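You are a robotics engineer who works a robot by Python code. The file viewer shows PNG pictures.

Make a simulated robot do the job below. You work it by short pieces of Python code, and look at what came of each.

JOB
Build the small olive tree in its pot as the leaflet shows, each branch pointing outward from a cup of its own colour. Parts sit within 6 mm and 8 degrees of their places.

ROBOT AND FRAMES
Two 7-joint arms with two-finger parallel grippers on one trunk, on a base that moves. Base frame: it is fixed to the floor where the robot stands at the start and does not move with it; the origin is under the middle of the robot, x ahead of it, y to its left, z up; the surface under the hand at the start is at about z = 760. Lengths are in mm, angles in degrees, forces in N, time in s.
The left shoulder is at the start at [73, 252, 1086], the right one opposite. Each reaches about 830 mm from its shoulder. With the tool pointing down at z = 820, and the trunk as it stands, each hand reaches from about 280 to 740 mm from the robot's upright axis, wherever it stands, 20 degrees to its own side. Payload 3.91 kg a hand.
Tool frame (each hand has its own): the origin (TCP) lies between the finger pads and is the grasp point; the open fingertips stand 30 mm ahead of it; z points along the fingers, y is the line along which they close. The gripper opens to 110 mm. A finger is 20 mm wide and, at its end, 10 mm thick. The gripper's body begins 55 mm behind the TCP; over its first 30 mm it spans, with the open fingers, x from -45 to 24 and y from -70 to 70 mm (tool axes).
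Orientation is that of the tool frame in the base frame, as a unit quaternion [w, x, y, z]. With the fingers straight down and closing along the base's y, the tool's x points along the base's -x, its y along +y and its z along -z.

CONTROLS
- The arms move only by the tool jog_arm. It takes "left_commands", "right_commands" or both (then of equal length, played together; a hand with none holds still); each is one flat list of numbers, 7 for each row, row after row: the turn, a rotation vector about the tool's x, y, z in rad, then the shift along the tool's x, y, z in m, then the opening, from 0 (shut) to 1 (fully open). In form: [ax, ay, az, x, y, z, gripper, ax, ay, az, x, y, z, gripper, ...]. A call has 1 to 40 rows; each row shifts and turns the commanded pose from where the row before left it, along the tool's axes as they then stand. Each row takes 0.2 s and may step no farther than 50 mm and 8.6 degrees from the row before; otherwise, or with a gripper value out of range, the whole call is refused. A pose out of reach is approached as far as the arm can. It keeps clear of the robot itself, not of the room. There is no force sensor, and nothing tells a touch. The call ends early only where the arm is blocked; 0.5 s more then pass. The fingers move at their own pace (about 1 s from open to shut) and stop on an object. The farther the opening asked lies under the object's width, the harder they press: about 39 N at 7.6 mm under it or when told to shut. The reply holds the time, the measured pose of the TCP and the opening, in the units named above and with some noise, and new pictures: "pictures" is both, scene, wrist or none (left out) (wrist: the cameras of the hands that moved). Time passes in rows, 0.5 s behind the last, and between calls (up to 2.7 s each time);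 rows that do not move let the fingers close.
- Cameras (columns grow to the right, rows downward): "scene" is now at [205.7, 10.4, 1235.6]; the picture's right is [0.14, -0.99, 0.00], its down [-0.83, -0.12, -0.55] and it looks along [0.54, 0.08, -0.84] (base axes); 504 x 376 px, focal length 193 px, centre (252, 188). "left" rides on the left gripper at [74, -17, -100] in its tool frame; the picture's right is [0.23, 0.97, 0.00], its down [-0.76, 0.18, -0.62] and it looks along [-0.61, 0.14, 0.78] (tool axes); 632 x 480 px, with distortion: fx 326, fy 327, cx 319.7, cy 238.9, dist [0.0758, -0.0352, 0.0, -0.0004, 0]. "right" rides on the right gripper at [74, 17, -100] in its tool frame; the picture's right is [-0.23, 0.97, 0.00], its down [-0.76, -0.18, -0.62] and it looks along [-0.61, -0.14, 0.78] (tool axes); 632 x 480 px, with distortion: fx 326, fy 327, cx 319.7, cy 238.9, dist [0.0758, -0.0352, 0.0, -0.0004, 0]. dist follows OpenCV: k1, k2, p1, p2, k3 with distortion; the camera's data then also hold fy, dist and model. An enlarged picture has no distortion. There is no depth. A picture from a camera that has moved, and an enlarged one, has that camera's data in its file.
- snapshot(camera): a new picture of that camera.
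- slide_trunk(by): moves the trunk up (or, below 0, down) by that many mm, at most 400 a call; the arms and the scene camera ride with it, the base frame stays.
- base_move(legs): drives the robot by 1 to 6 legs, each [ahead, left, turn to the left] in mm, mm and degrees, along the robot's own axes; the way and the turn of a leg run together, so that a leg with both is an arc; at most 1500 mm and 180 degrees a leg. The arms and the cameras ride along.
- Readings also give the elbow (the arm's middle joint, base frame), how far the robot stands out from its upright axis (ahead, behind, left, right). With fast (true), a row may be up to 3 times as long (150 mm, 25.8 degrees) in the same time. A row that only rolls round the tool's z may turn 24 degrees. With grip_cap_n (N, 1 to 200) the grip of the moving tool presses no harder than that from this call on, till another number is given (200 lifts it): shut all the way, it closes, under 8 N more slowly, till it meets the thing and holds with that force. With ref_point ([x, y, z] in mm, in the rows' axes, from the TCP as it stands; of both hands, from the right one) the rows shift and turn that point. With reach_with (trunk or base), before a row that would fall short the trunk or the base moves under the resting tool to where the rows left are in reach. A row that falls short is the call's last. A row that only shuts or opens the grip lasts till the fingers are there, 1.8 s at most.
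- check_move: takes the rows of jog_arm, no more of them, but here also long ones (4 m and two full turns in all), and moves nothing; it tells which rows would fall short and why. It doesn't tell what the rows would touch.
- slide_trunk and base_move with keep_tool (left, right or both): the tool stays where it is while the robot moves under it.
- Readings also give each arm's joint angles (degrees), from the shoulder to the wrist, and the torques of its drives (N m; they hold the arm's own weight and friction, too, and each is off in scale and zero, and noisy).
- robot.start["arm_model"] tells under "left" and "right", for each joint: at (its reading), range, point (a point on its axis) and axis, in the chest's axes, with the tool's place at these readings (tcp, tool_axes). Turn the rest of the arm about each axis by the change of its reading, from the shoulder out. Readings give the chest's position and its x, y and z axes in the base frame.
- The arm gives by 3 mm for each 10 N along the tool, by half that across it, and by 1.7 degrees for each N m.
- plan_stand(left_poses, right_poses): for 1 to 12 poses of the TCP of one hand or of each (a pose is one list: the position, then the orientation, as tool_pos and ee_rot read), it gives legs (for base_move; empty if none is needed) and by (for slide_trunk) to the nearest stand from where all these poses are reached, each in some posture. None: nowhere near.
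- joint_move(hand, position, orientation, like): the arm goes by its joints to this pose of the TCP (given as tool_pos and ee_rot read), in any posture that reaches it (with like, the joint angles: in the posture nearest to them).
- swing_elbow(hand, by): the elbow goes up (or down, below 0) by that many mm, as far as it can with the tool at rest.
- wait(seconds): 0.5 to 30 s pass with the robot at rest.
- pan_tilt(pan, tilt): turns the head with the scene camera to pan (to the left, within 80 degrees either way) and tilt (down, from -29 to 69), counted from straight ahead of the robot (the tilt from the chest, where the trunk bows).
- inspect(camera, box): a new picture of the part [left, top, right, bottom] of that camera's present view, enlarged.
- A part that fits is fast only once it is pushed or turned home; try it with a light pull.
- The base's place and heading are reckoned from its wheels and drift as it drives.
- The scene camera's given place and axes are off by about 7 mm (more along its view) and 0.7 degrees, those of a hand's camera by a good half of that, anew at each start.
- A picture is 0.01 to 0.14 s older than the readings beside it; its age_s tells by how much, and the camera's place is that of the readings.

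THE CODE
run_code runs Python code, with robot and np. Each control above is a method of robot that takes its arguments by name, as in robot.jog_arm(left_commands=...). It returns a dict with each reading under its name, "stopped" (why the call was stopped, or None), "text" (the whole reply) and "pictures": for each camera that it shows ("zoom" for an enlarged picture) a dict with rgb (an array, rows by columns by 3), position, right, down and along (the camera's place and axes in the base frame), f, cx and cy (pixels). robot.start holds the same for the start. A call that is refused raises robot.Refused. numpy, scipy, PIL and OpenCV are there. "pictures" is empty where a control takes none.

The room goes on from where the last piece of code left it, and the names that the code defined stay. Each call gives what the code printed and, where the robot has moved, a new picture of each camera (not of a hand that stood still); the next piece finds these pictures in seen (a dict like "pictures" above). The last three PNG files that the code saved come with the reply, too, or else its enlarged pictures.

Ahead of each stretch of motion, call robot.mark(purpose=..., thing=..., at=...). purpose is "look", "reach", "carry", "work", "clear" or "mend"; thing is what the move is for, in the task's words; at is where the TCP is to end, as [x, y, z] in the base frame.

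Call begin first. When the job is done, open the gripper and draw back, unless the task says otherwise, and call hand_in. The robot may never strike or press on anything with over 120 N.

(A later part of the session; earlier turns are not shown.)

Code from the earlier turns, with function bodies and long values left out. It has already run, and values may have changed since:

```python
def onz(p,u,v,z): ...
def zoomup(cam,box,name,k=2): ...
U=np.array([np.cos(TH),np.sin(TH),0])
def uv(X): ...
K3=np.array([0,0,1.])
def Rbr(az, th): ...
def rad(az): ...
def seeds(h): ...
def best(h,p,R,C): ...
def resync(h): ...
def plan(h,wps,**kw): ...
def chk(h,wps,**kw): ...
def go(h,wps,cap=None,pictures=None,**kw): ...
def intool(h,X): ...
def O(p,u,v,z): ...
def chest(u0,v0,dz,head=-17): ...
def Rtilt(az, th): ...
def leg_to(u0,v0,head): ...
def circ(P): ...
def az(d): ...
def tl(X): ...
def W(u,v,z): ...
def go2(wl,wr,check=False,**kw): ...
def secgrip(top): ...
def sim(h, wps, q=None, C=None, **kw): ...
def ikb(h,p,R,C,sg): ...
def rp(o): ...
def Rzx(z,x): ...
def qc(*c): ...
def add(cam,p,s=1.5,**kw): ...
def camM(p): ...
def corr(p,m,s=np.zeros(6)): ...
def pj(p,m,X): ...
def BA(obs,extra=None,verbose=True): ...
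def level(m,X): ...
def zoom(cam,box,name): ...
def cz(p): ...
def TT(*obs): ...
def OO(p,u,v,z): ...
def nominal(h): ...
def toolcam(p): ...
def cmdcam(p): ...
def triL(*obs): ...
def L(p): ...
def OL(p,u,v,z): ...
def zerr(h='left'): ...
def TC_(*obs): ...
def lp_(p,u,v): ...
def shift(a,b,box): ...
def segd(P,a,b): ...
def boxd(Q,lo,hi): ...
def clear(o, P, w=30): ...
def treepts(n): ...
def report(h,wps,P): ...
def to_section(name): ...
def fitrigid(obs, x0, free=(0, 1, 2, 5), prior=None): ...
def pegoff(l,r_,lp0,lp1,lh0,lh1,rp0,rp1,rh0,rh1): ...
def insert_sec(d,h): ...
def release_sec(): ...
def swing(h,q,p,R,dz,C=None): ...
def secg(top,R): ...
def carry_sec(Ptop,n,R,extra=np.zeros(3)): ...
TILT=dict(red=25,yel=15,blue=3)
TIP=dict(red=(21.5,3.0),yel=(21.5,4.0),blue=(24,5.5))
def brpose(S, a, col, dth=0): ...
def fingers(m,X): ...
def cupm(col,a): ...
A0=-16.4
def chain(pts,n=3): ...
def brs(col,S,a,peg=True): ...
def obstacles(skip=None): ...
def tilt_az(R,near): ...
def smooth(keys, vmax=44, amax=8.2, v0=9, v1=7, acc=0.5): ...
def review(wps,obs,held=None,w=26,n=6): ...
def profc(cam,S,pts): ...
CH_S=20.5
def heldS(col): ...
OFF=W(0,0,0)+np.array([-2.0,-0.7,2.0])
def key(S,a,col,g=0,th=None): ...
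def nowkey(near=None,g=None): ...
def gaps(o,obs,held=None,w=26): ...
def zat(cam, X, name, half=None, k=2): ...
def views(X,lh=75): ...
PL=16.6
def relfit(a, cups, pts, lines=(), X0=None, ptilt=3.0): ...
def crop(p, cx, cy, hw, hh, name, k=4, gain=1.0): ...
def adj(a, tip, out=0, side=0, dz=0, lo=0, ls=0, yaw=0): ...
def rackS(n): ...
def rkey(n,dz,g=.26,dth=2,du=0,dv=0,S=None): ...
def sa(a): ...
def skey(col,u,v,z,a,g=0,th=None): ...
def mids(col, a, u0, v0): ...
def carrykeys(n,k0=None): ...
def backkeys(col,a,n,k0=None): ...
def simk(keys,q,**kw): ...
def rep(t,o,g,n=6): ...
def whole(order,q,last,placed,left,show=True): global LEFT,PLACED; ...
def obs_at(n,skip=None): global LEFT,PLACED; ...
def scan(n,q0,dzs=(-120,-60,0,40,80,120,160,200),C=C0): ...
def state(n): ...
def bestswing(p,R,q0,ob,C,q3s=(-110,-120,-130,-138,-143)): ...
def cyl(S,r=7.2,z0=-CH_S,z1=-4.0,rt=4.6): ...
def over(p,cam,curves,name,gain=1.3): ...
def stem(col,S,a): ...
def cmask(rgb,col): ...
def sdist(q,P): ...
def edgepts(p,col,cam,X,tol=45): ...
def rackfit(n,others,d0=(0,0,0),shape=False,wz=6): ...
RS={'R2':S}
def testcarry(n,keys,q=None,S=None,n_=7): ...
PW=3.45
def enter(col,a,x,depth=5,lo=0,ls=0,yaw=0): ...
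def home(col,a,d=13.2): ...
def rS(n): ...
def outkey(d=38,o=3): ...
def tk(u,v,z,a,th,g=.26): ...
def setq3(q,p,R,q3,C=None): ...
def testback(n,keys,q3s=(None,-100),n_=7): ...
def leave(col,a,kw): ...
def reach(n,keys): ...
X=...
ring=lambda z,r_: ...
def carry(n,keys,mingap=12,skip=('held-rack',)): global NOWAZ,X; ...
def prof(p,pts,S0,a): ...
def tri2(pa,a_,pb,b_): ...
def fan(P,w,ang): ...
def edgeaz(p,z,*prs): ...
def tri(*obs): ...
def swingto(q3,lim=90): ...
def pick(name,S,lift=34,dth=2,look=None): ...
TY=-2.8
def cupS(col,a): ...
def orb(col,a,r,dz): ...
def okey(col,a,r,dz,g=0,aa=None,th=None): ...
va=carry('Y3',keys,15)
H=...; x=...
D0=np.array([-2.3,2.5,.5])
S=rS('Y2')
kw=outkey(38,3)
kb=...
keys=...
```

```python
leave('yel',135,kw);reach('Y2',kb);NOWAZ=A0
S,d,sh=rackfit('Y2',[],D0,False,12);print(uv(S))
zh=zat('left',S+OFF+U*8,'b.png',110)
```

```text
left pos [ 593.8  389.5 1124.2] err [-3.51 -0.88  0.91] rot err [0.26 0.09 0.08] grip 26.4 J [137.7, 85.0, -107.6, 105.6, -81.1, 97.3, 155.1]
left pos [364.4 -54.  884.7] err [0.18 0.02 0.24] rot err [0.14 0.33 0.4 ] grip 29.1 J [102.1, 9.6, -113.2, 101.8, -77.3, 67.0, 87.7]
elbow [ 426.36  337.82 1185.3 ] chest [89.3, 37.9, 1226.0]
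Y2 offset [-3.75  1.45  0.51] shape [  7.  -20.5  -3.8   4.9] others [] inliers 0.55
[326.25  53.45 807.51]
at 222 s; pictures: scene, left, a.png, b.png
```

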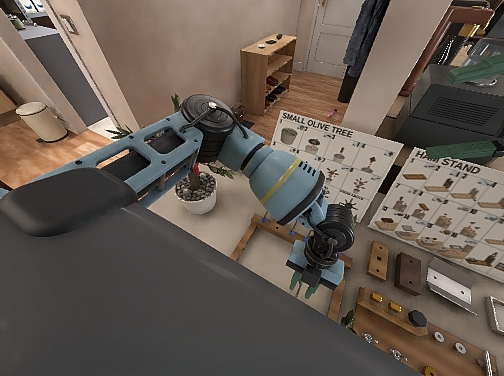

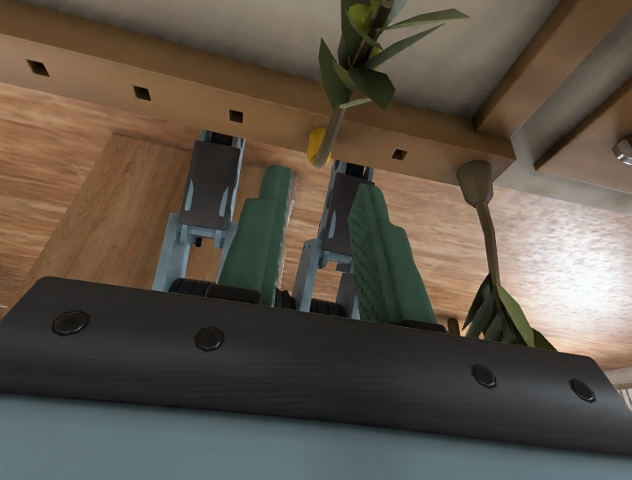

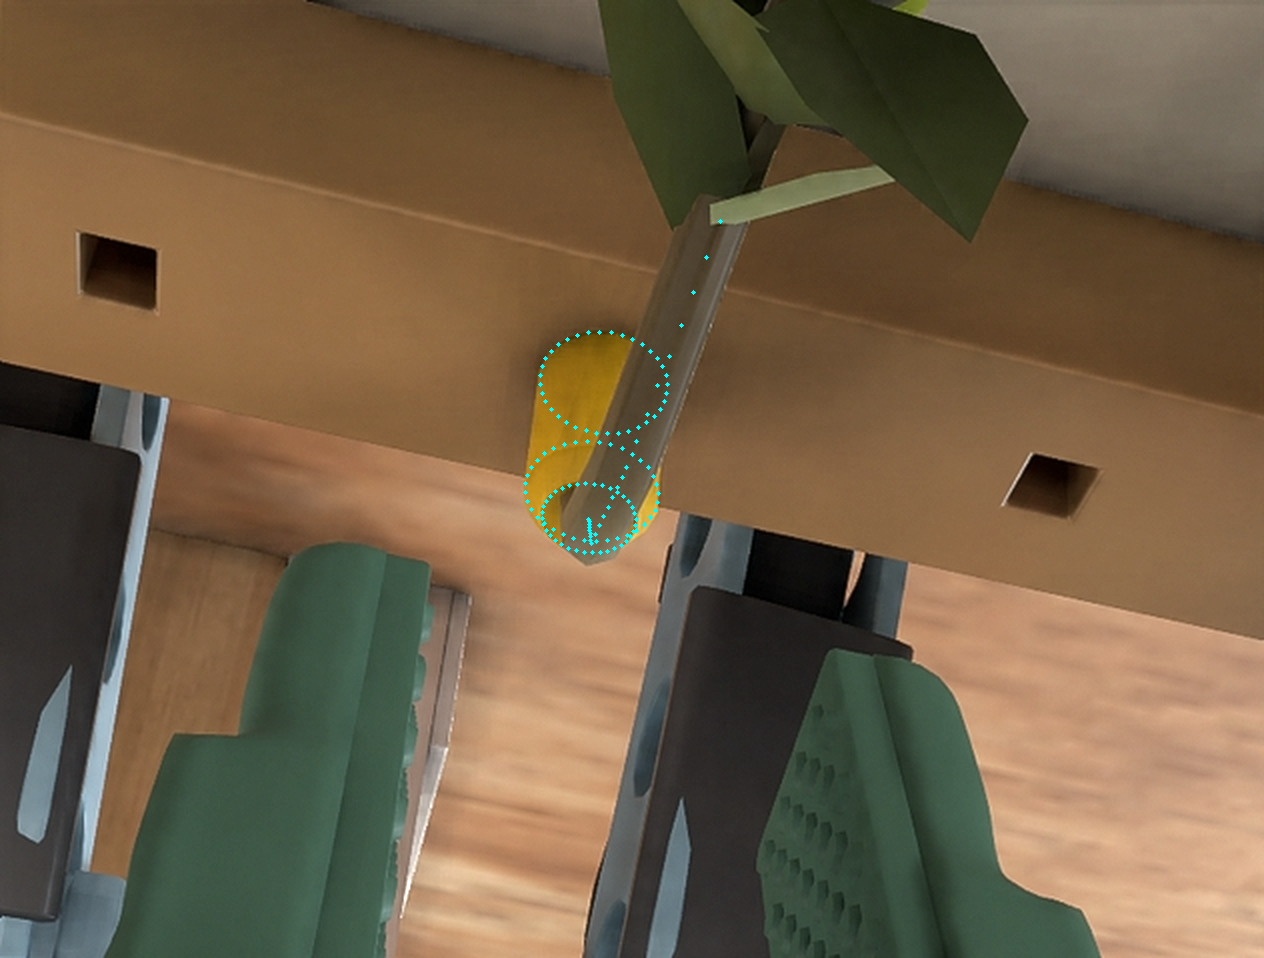

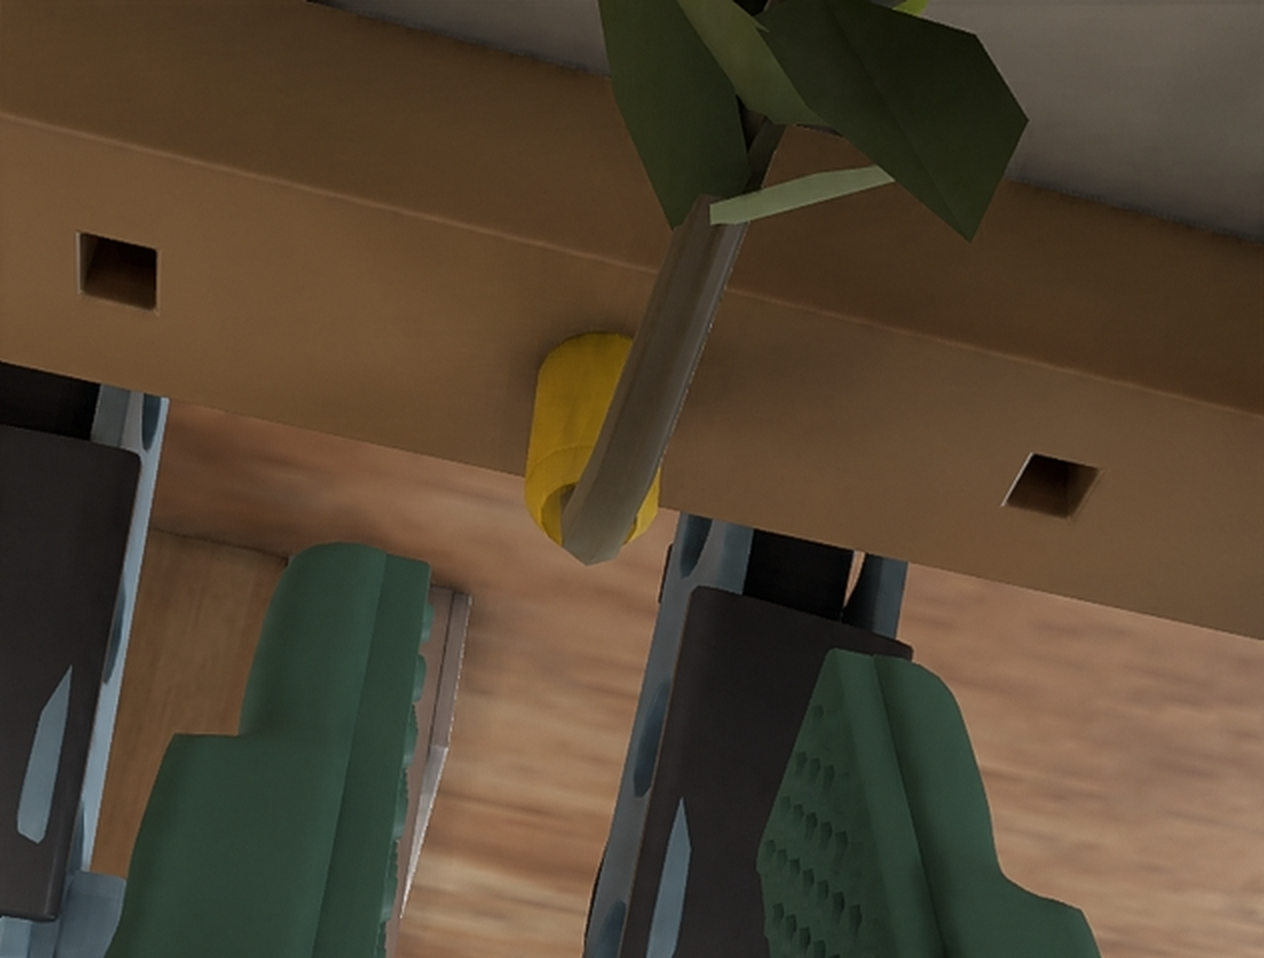

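```python
cam=cmdcam(zh)
z=min(np.arange(783,791,.1),key=lambda z:abs(np.linalg.norm(onz(cam,59,136,z)-onz(cam,526,243,z))-105.6));Sh=(onz(cam,59,136,z)+onz(cam,526,243,z))/2+K3*CH_S;print(uv(Sh),uv(S))
sp3=zoomup('left',[400,140,600,360],'c.png')
if np.linalg.norm(Sh-S)<2.5:
    S=(S+Sh)/2;RS['Y2']=S;zg=pick('Y2',S);zl=zoomup('left',[250,90,410,250],'b.png')
```

```text
[325.49  53.46 806.5 ] [326.25  53.45 807.51]
left pos [356.9 -52.4 841.6] err [-0.49  0.62  2.64] rot err [ 0.08 -0.12  0.38] grip 5.1 J [97.8, 8.0, -116.3, 99.0, -81.7, 63.7, 87.9]
left pos [354.9 -52.4 873.6] err [-2.49  0.62  0.64] rot err [ 0.08 -0.12  0.38] grip 5.1 J [101.6, 8.8, -114.8, 102.4, -78.9, 65.0, 89.3]
at 226 s; pictures: scene, left, c.png, a.png, b.png
```

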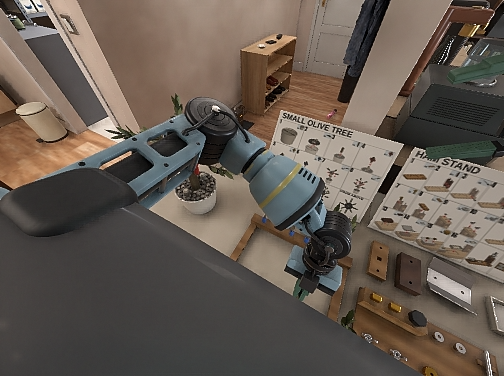

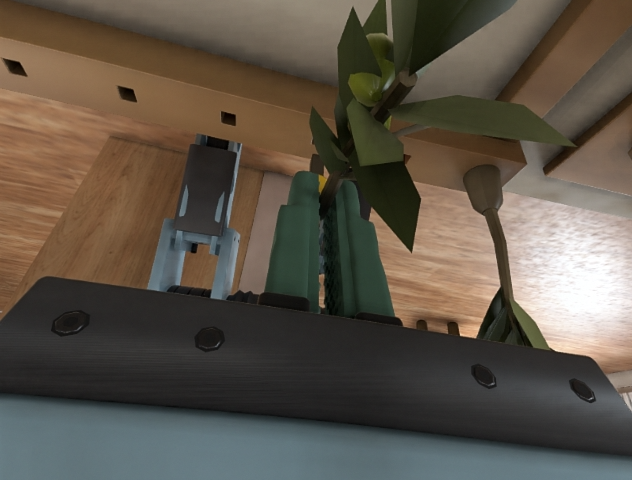

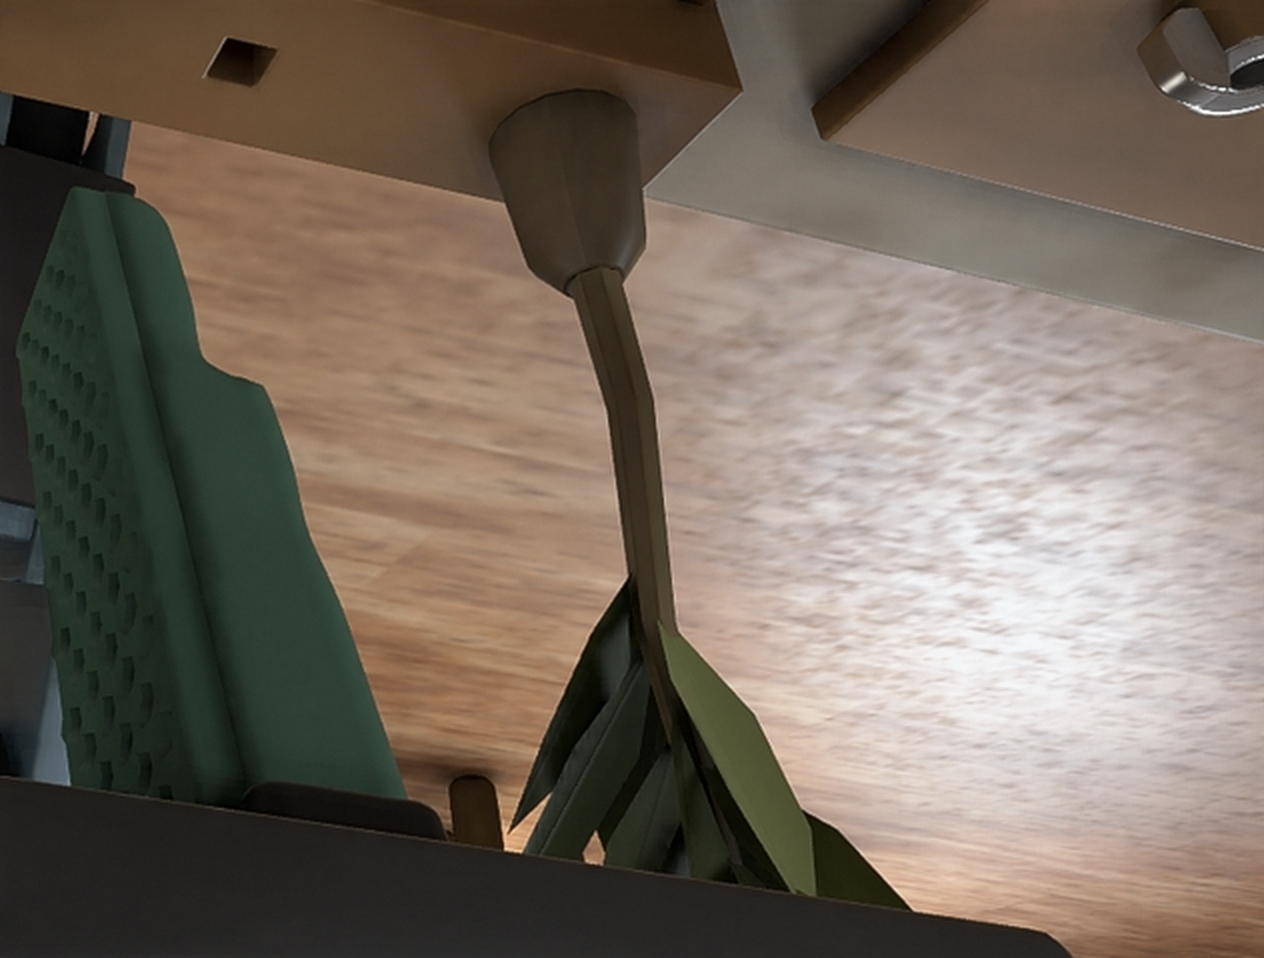

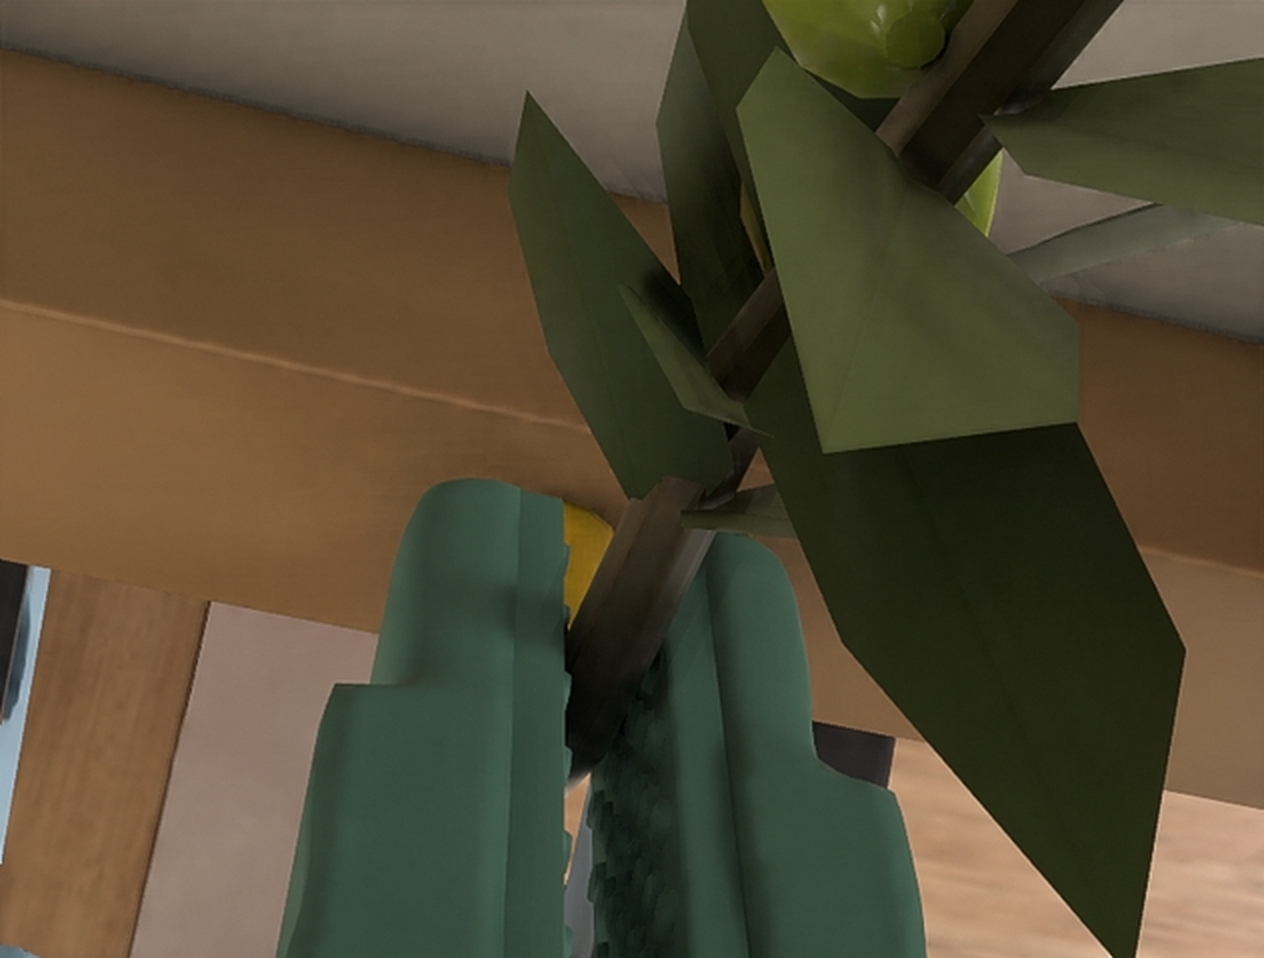

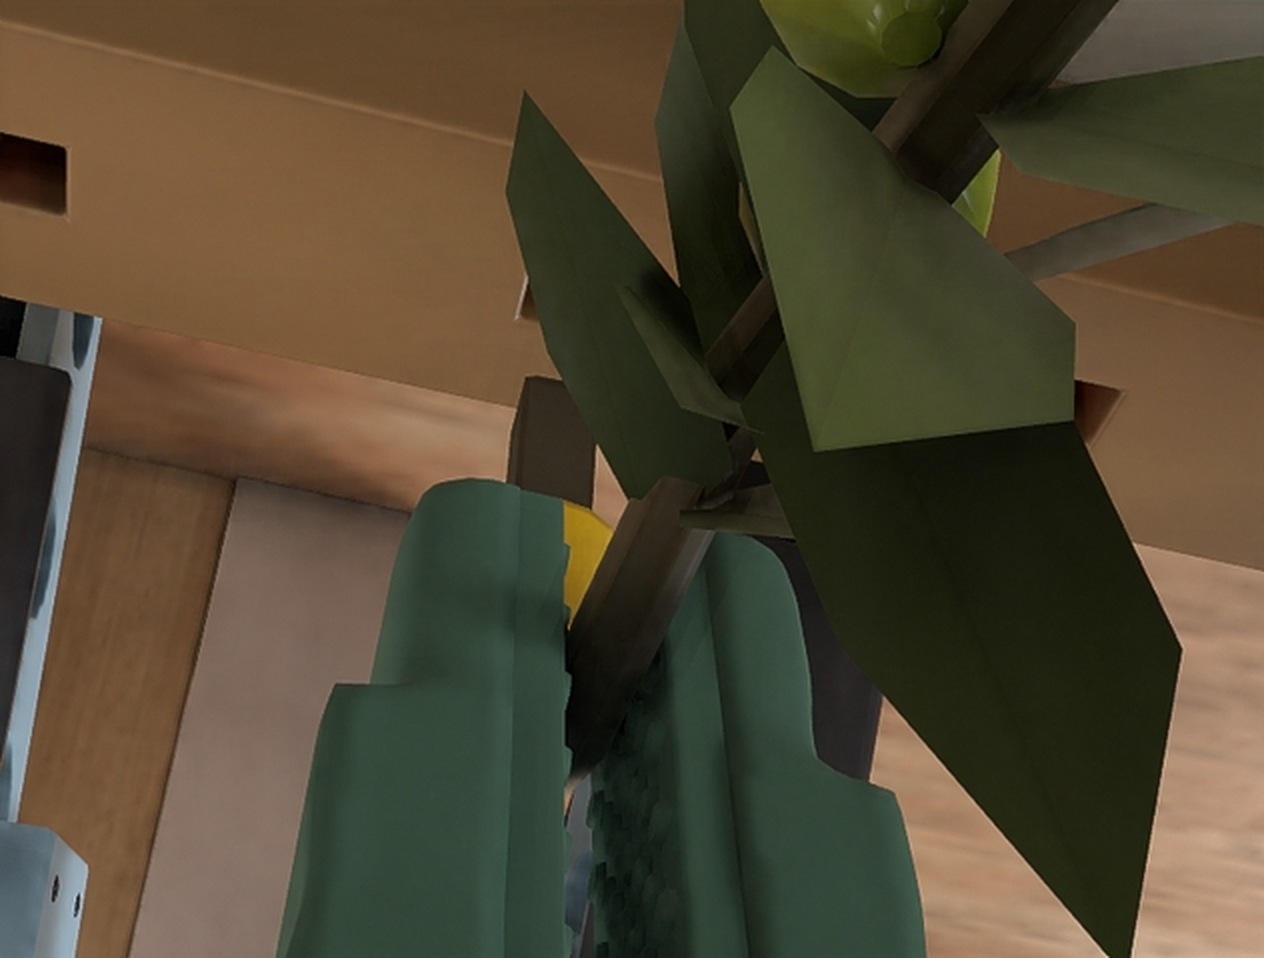

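```python
keys=[nowkey(),rkey('Y2',85,0,dth=1,dv=12,du=6,S=S),skey('yel',395,200,1020,-50),skey('yel',422,370,1102,-115),okey('yel',225,66,34),okey('yel',225,29,27)]
va=carry('Y2',keys,15)
```

```text
c 24 end [127  79 -98 127 -98  98 -90] elb [ 187  635 1249] mg 8.1 ik 0.0 body-sprig:22@0 held-trunk:32@20 fing-trunk:50@20 held-placed:58@19 fing-sprig:59@0 elbow-placed:64@0 fore-placed:76@0 upper-placed:77@0
every row is in reach
left pos [ 568.5  313.8 1115.6] err [-1.36 -0.71  1.37] rot err [0.17 0.39 0.62] grip 5.1 J [126.3, 78.6, -98.1, 126.3, -97.6, 98.0, -89.8]
at 231 s; pictures: scene, left, a.png, b.png, c.png
```

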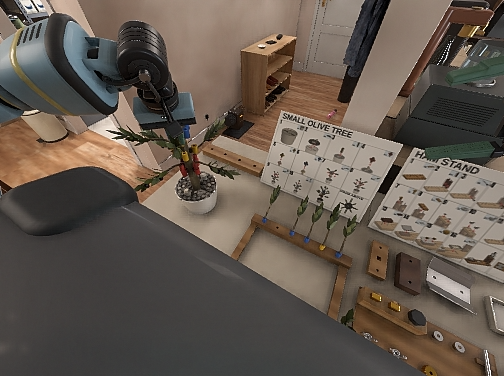

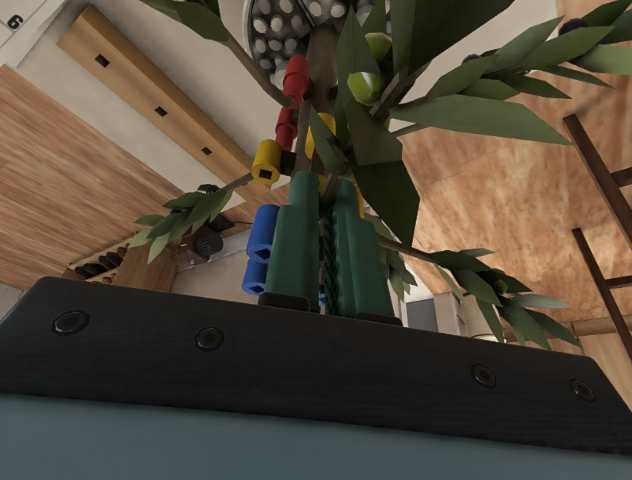

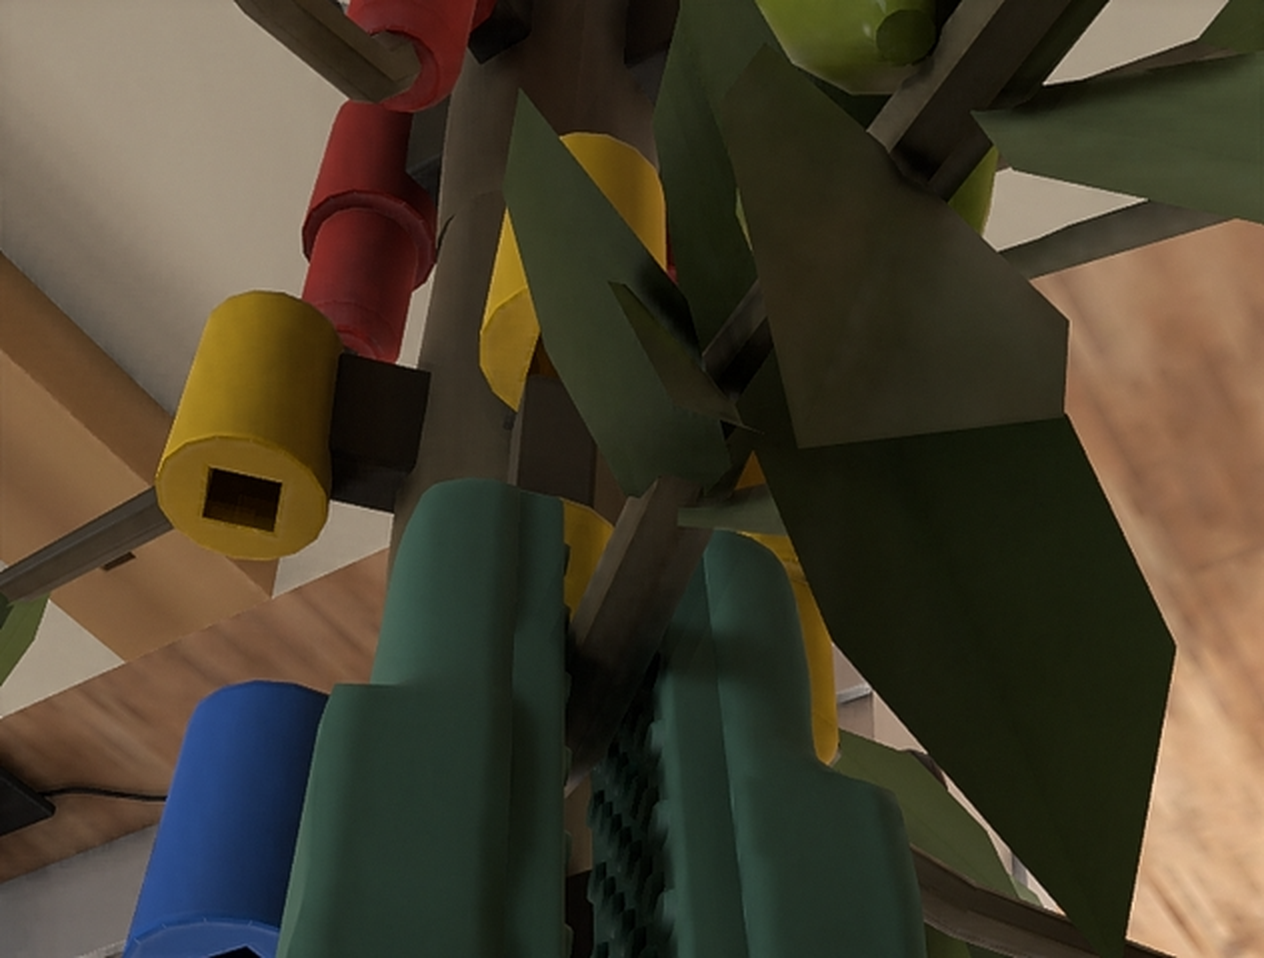

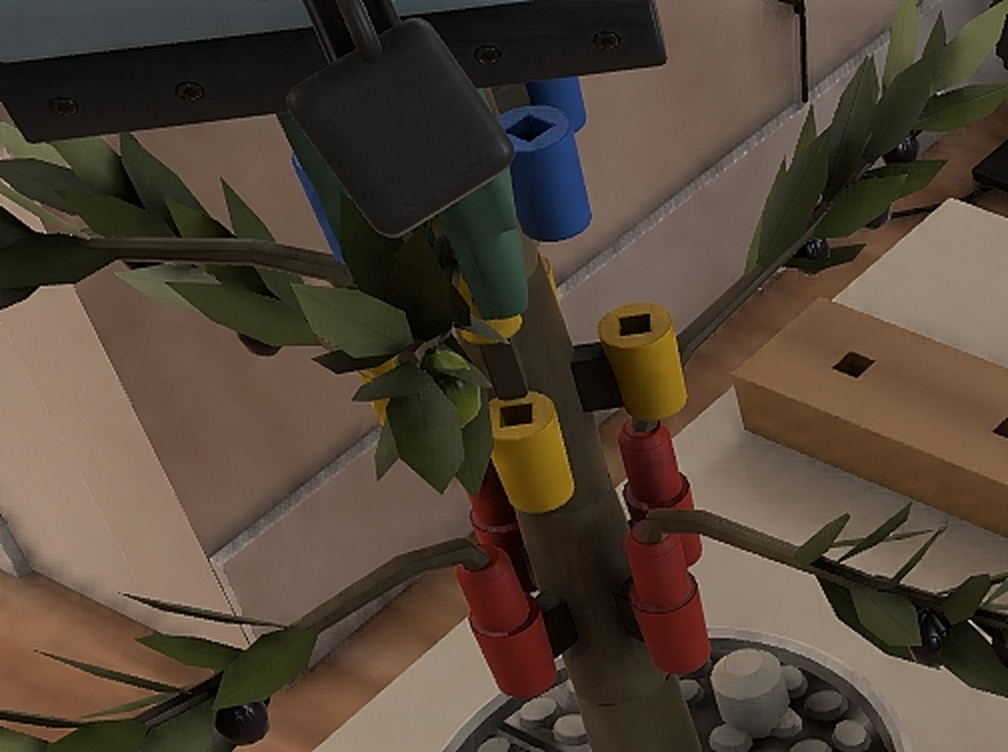

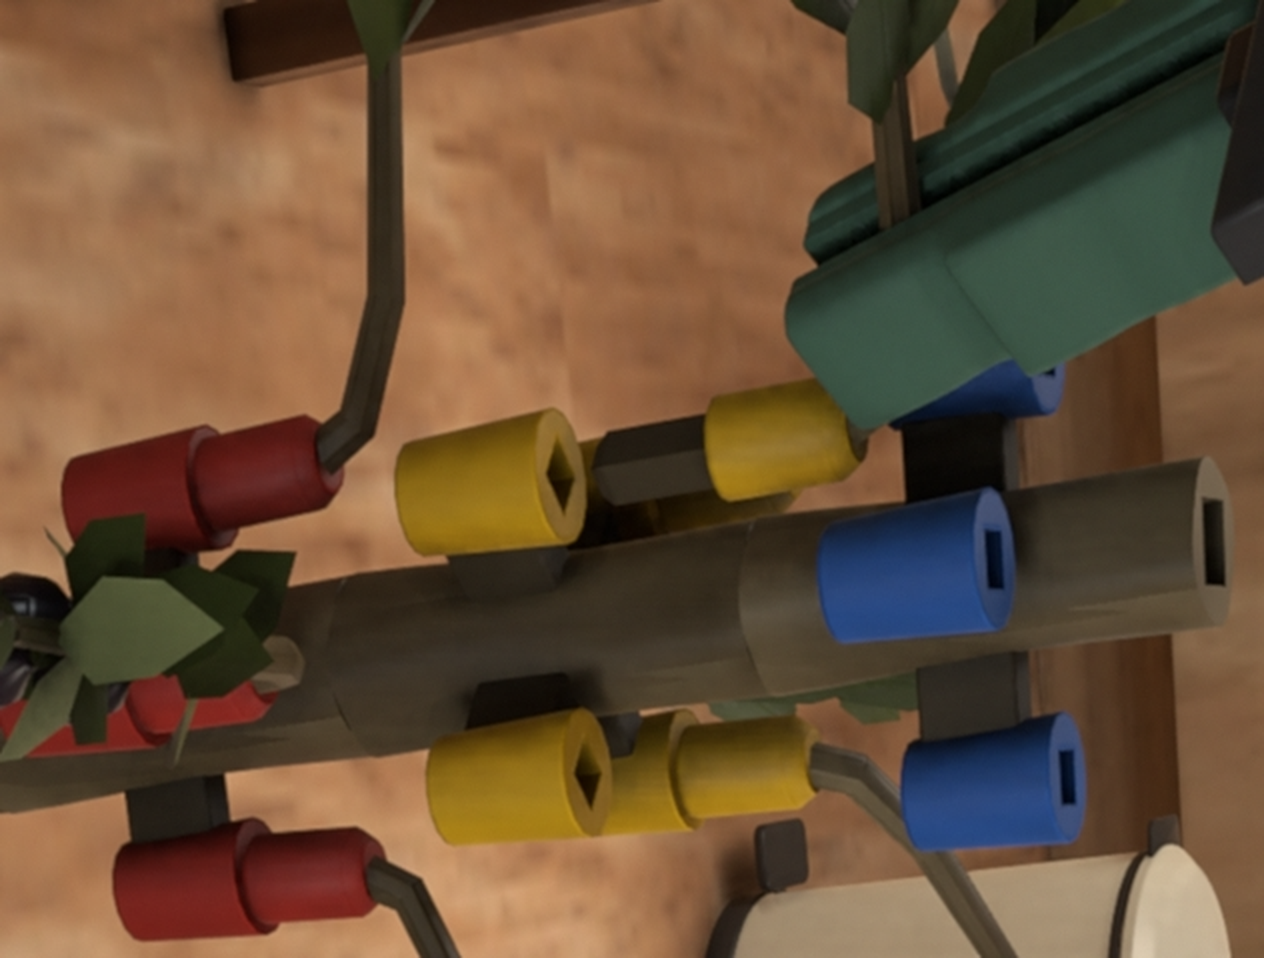

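```python
crop(va[0],560,380,100,100,'a.png',5,2.6);crop(va[1],510,390,60,60,'b.png',8,2.6);crop(va[2],640,470,110,70,'c.png',5,2.0)
```

```text
at 231 s; pictures: a.png, b.png, c.png
```

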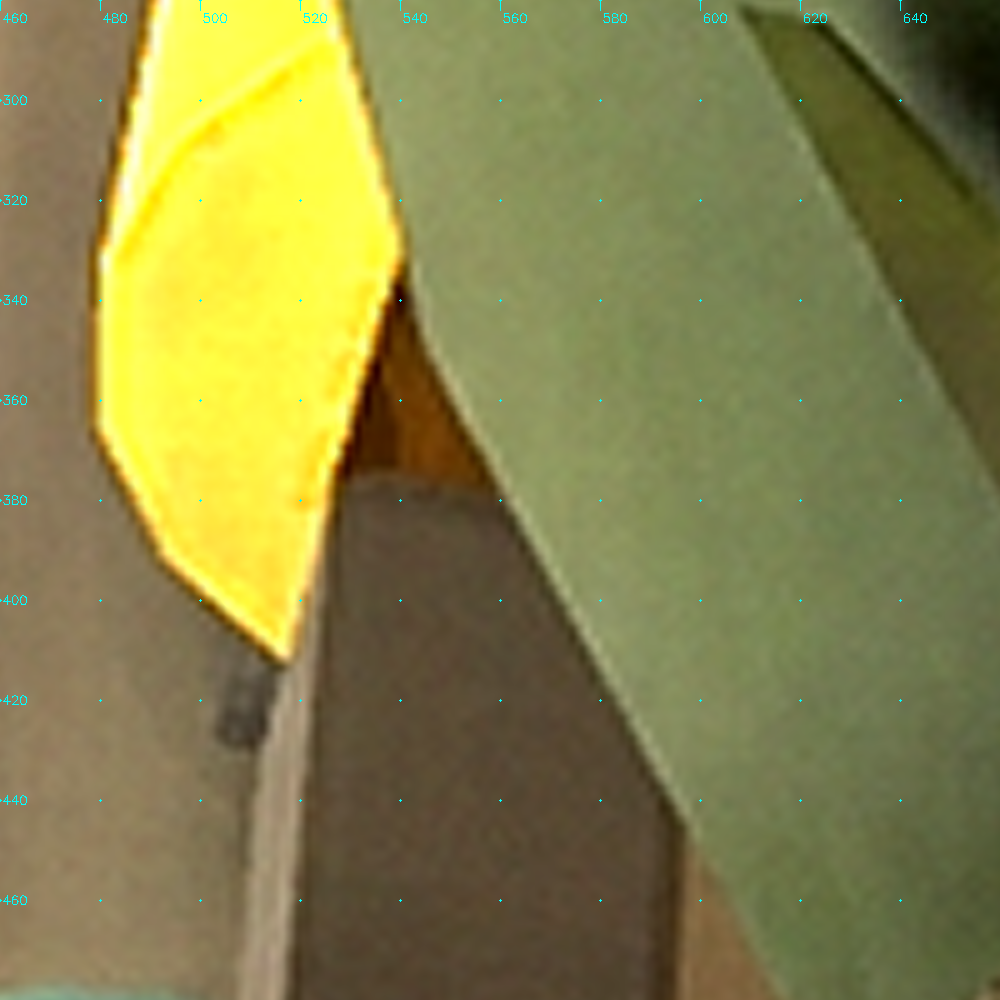

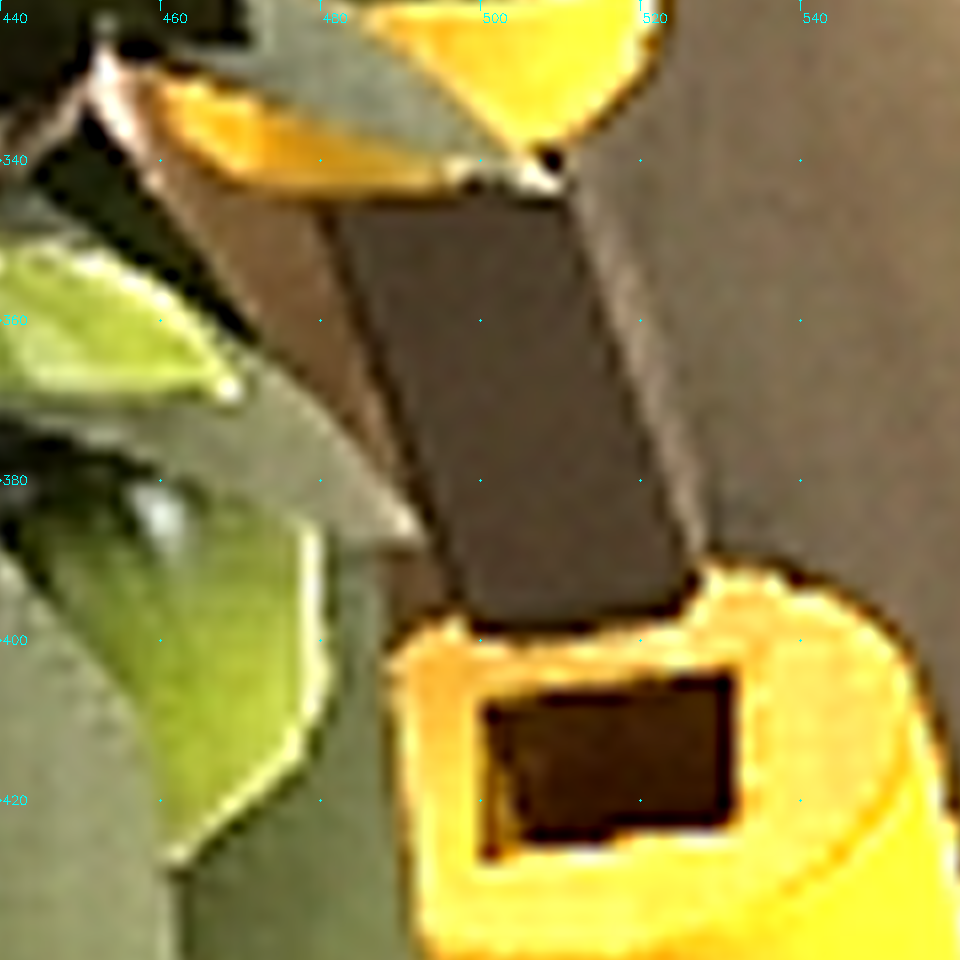

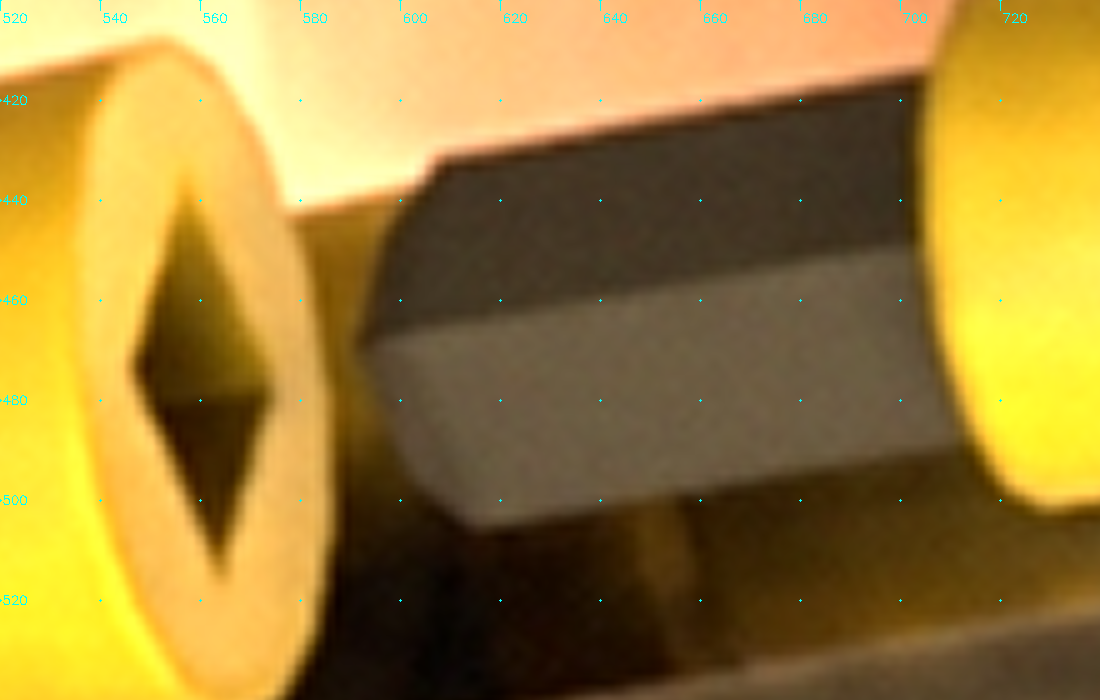

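```python
cu=[(va[1],*qc((500,408),(532,403.5),(532,423),(499.5,427.5))),(va[2],*qc((557,435),(574.5,478),(564,516),(547,473)))]
pt=[(va[1],(PW,-PW,-PL),497,394.5),(va[1],(PW,PW,-PL),526.5,391),(va[2],(PW,-PW,-PL),607,431.5),(va[2],(-PW,PW,-PL),615,506)];ln=[(va[1],498.5,350),(va[2],700,452.5)]
x1,H=relfit(A0+223,cu,pt,ln,X0=X)
x,H=relfit(A0+223,cu+[(va[0],572.5,357)],pt+[(va[0],(PW,PW,-PL),527,377)],ln,X0=X)
```

```text
cup [ 472.56  485.52 1036.67] | peg out 0.82 side 1.42 up 9.17 | lean out -0.5 side 2.0 yaw -0.2 sd [0.24 0.22 0.18 1.42 1.44 1.39] res [ 0.1  2.8  0.5  1.5  1.3  0.7  1.2 -0.3 -0.2  0.5]
cup [ 472.57  485.96 1036.48] | peg out 0.78 side 1.34 up 9.11 | lean out -0.0 side 1.4 yaw -0.5 sd [0.21 0.18 0.17 1.36 1.34 1.35] res [-0.2  2.9  0.2  1.9  1.3  0.6  0.9 -0.4 -0.8  0.7 -0.1  0.4]
at 231 s; pictures: none, as the robot has not moved
```

```python
def enter(col,a,x,depth=5,lo=0,ls=0,yaw=0):
    tip=cupS(col,a)-K3*CH_S+K3*x[2]-OFF;h=min(6,x[2]-3)
    p1,R1=adj(A0+a+TY,tip,-x[0],-x[1],-(x[2]-h),lo=lo,ls=ls,yaw=yaw)
    go('left',[dict(p=p1,R=R1,step=6),dict(p=p1-K3*(h+depth),step=4)]);print('zerr',zerr())
    X=cupS(col,a)-K3*CH_S
    return zoomup('left',[250,90,410,250],'a.png'),zat('scene',X+K3*12,'b.png'),zat('right',X+K3*12,'c.png')
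vb=enter('yel',225,x,ls=-.8)
```

```text
left pos [ 568.8  313.5 1101.7] err [-1.62 -1.65  1.59] rot err [ 0.27 -0.09  0.14] grip 5.1 J [124.6, 78.7, -98.9, 126.8, -99.6, 96.9, -89.6]
zerr 1.5926890100820401
at 232 s; pictures: scene, left, a.png, b.png, c.png
```

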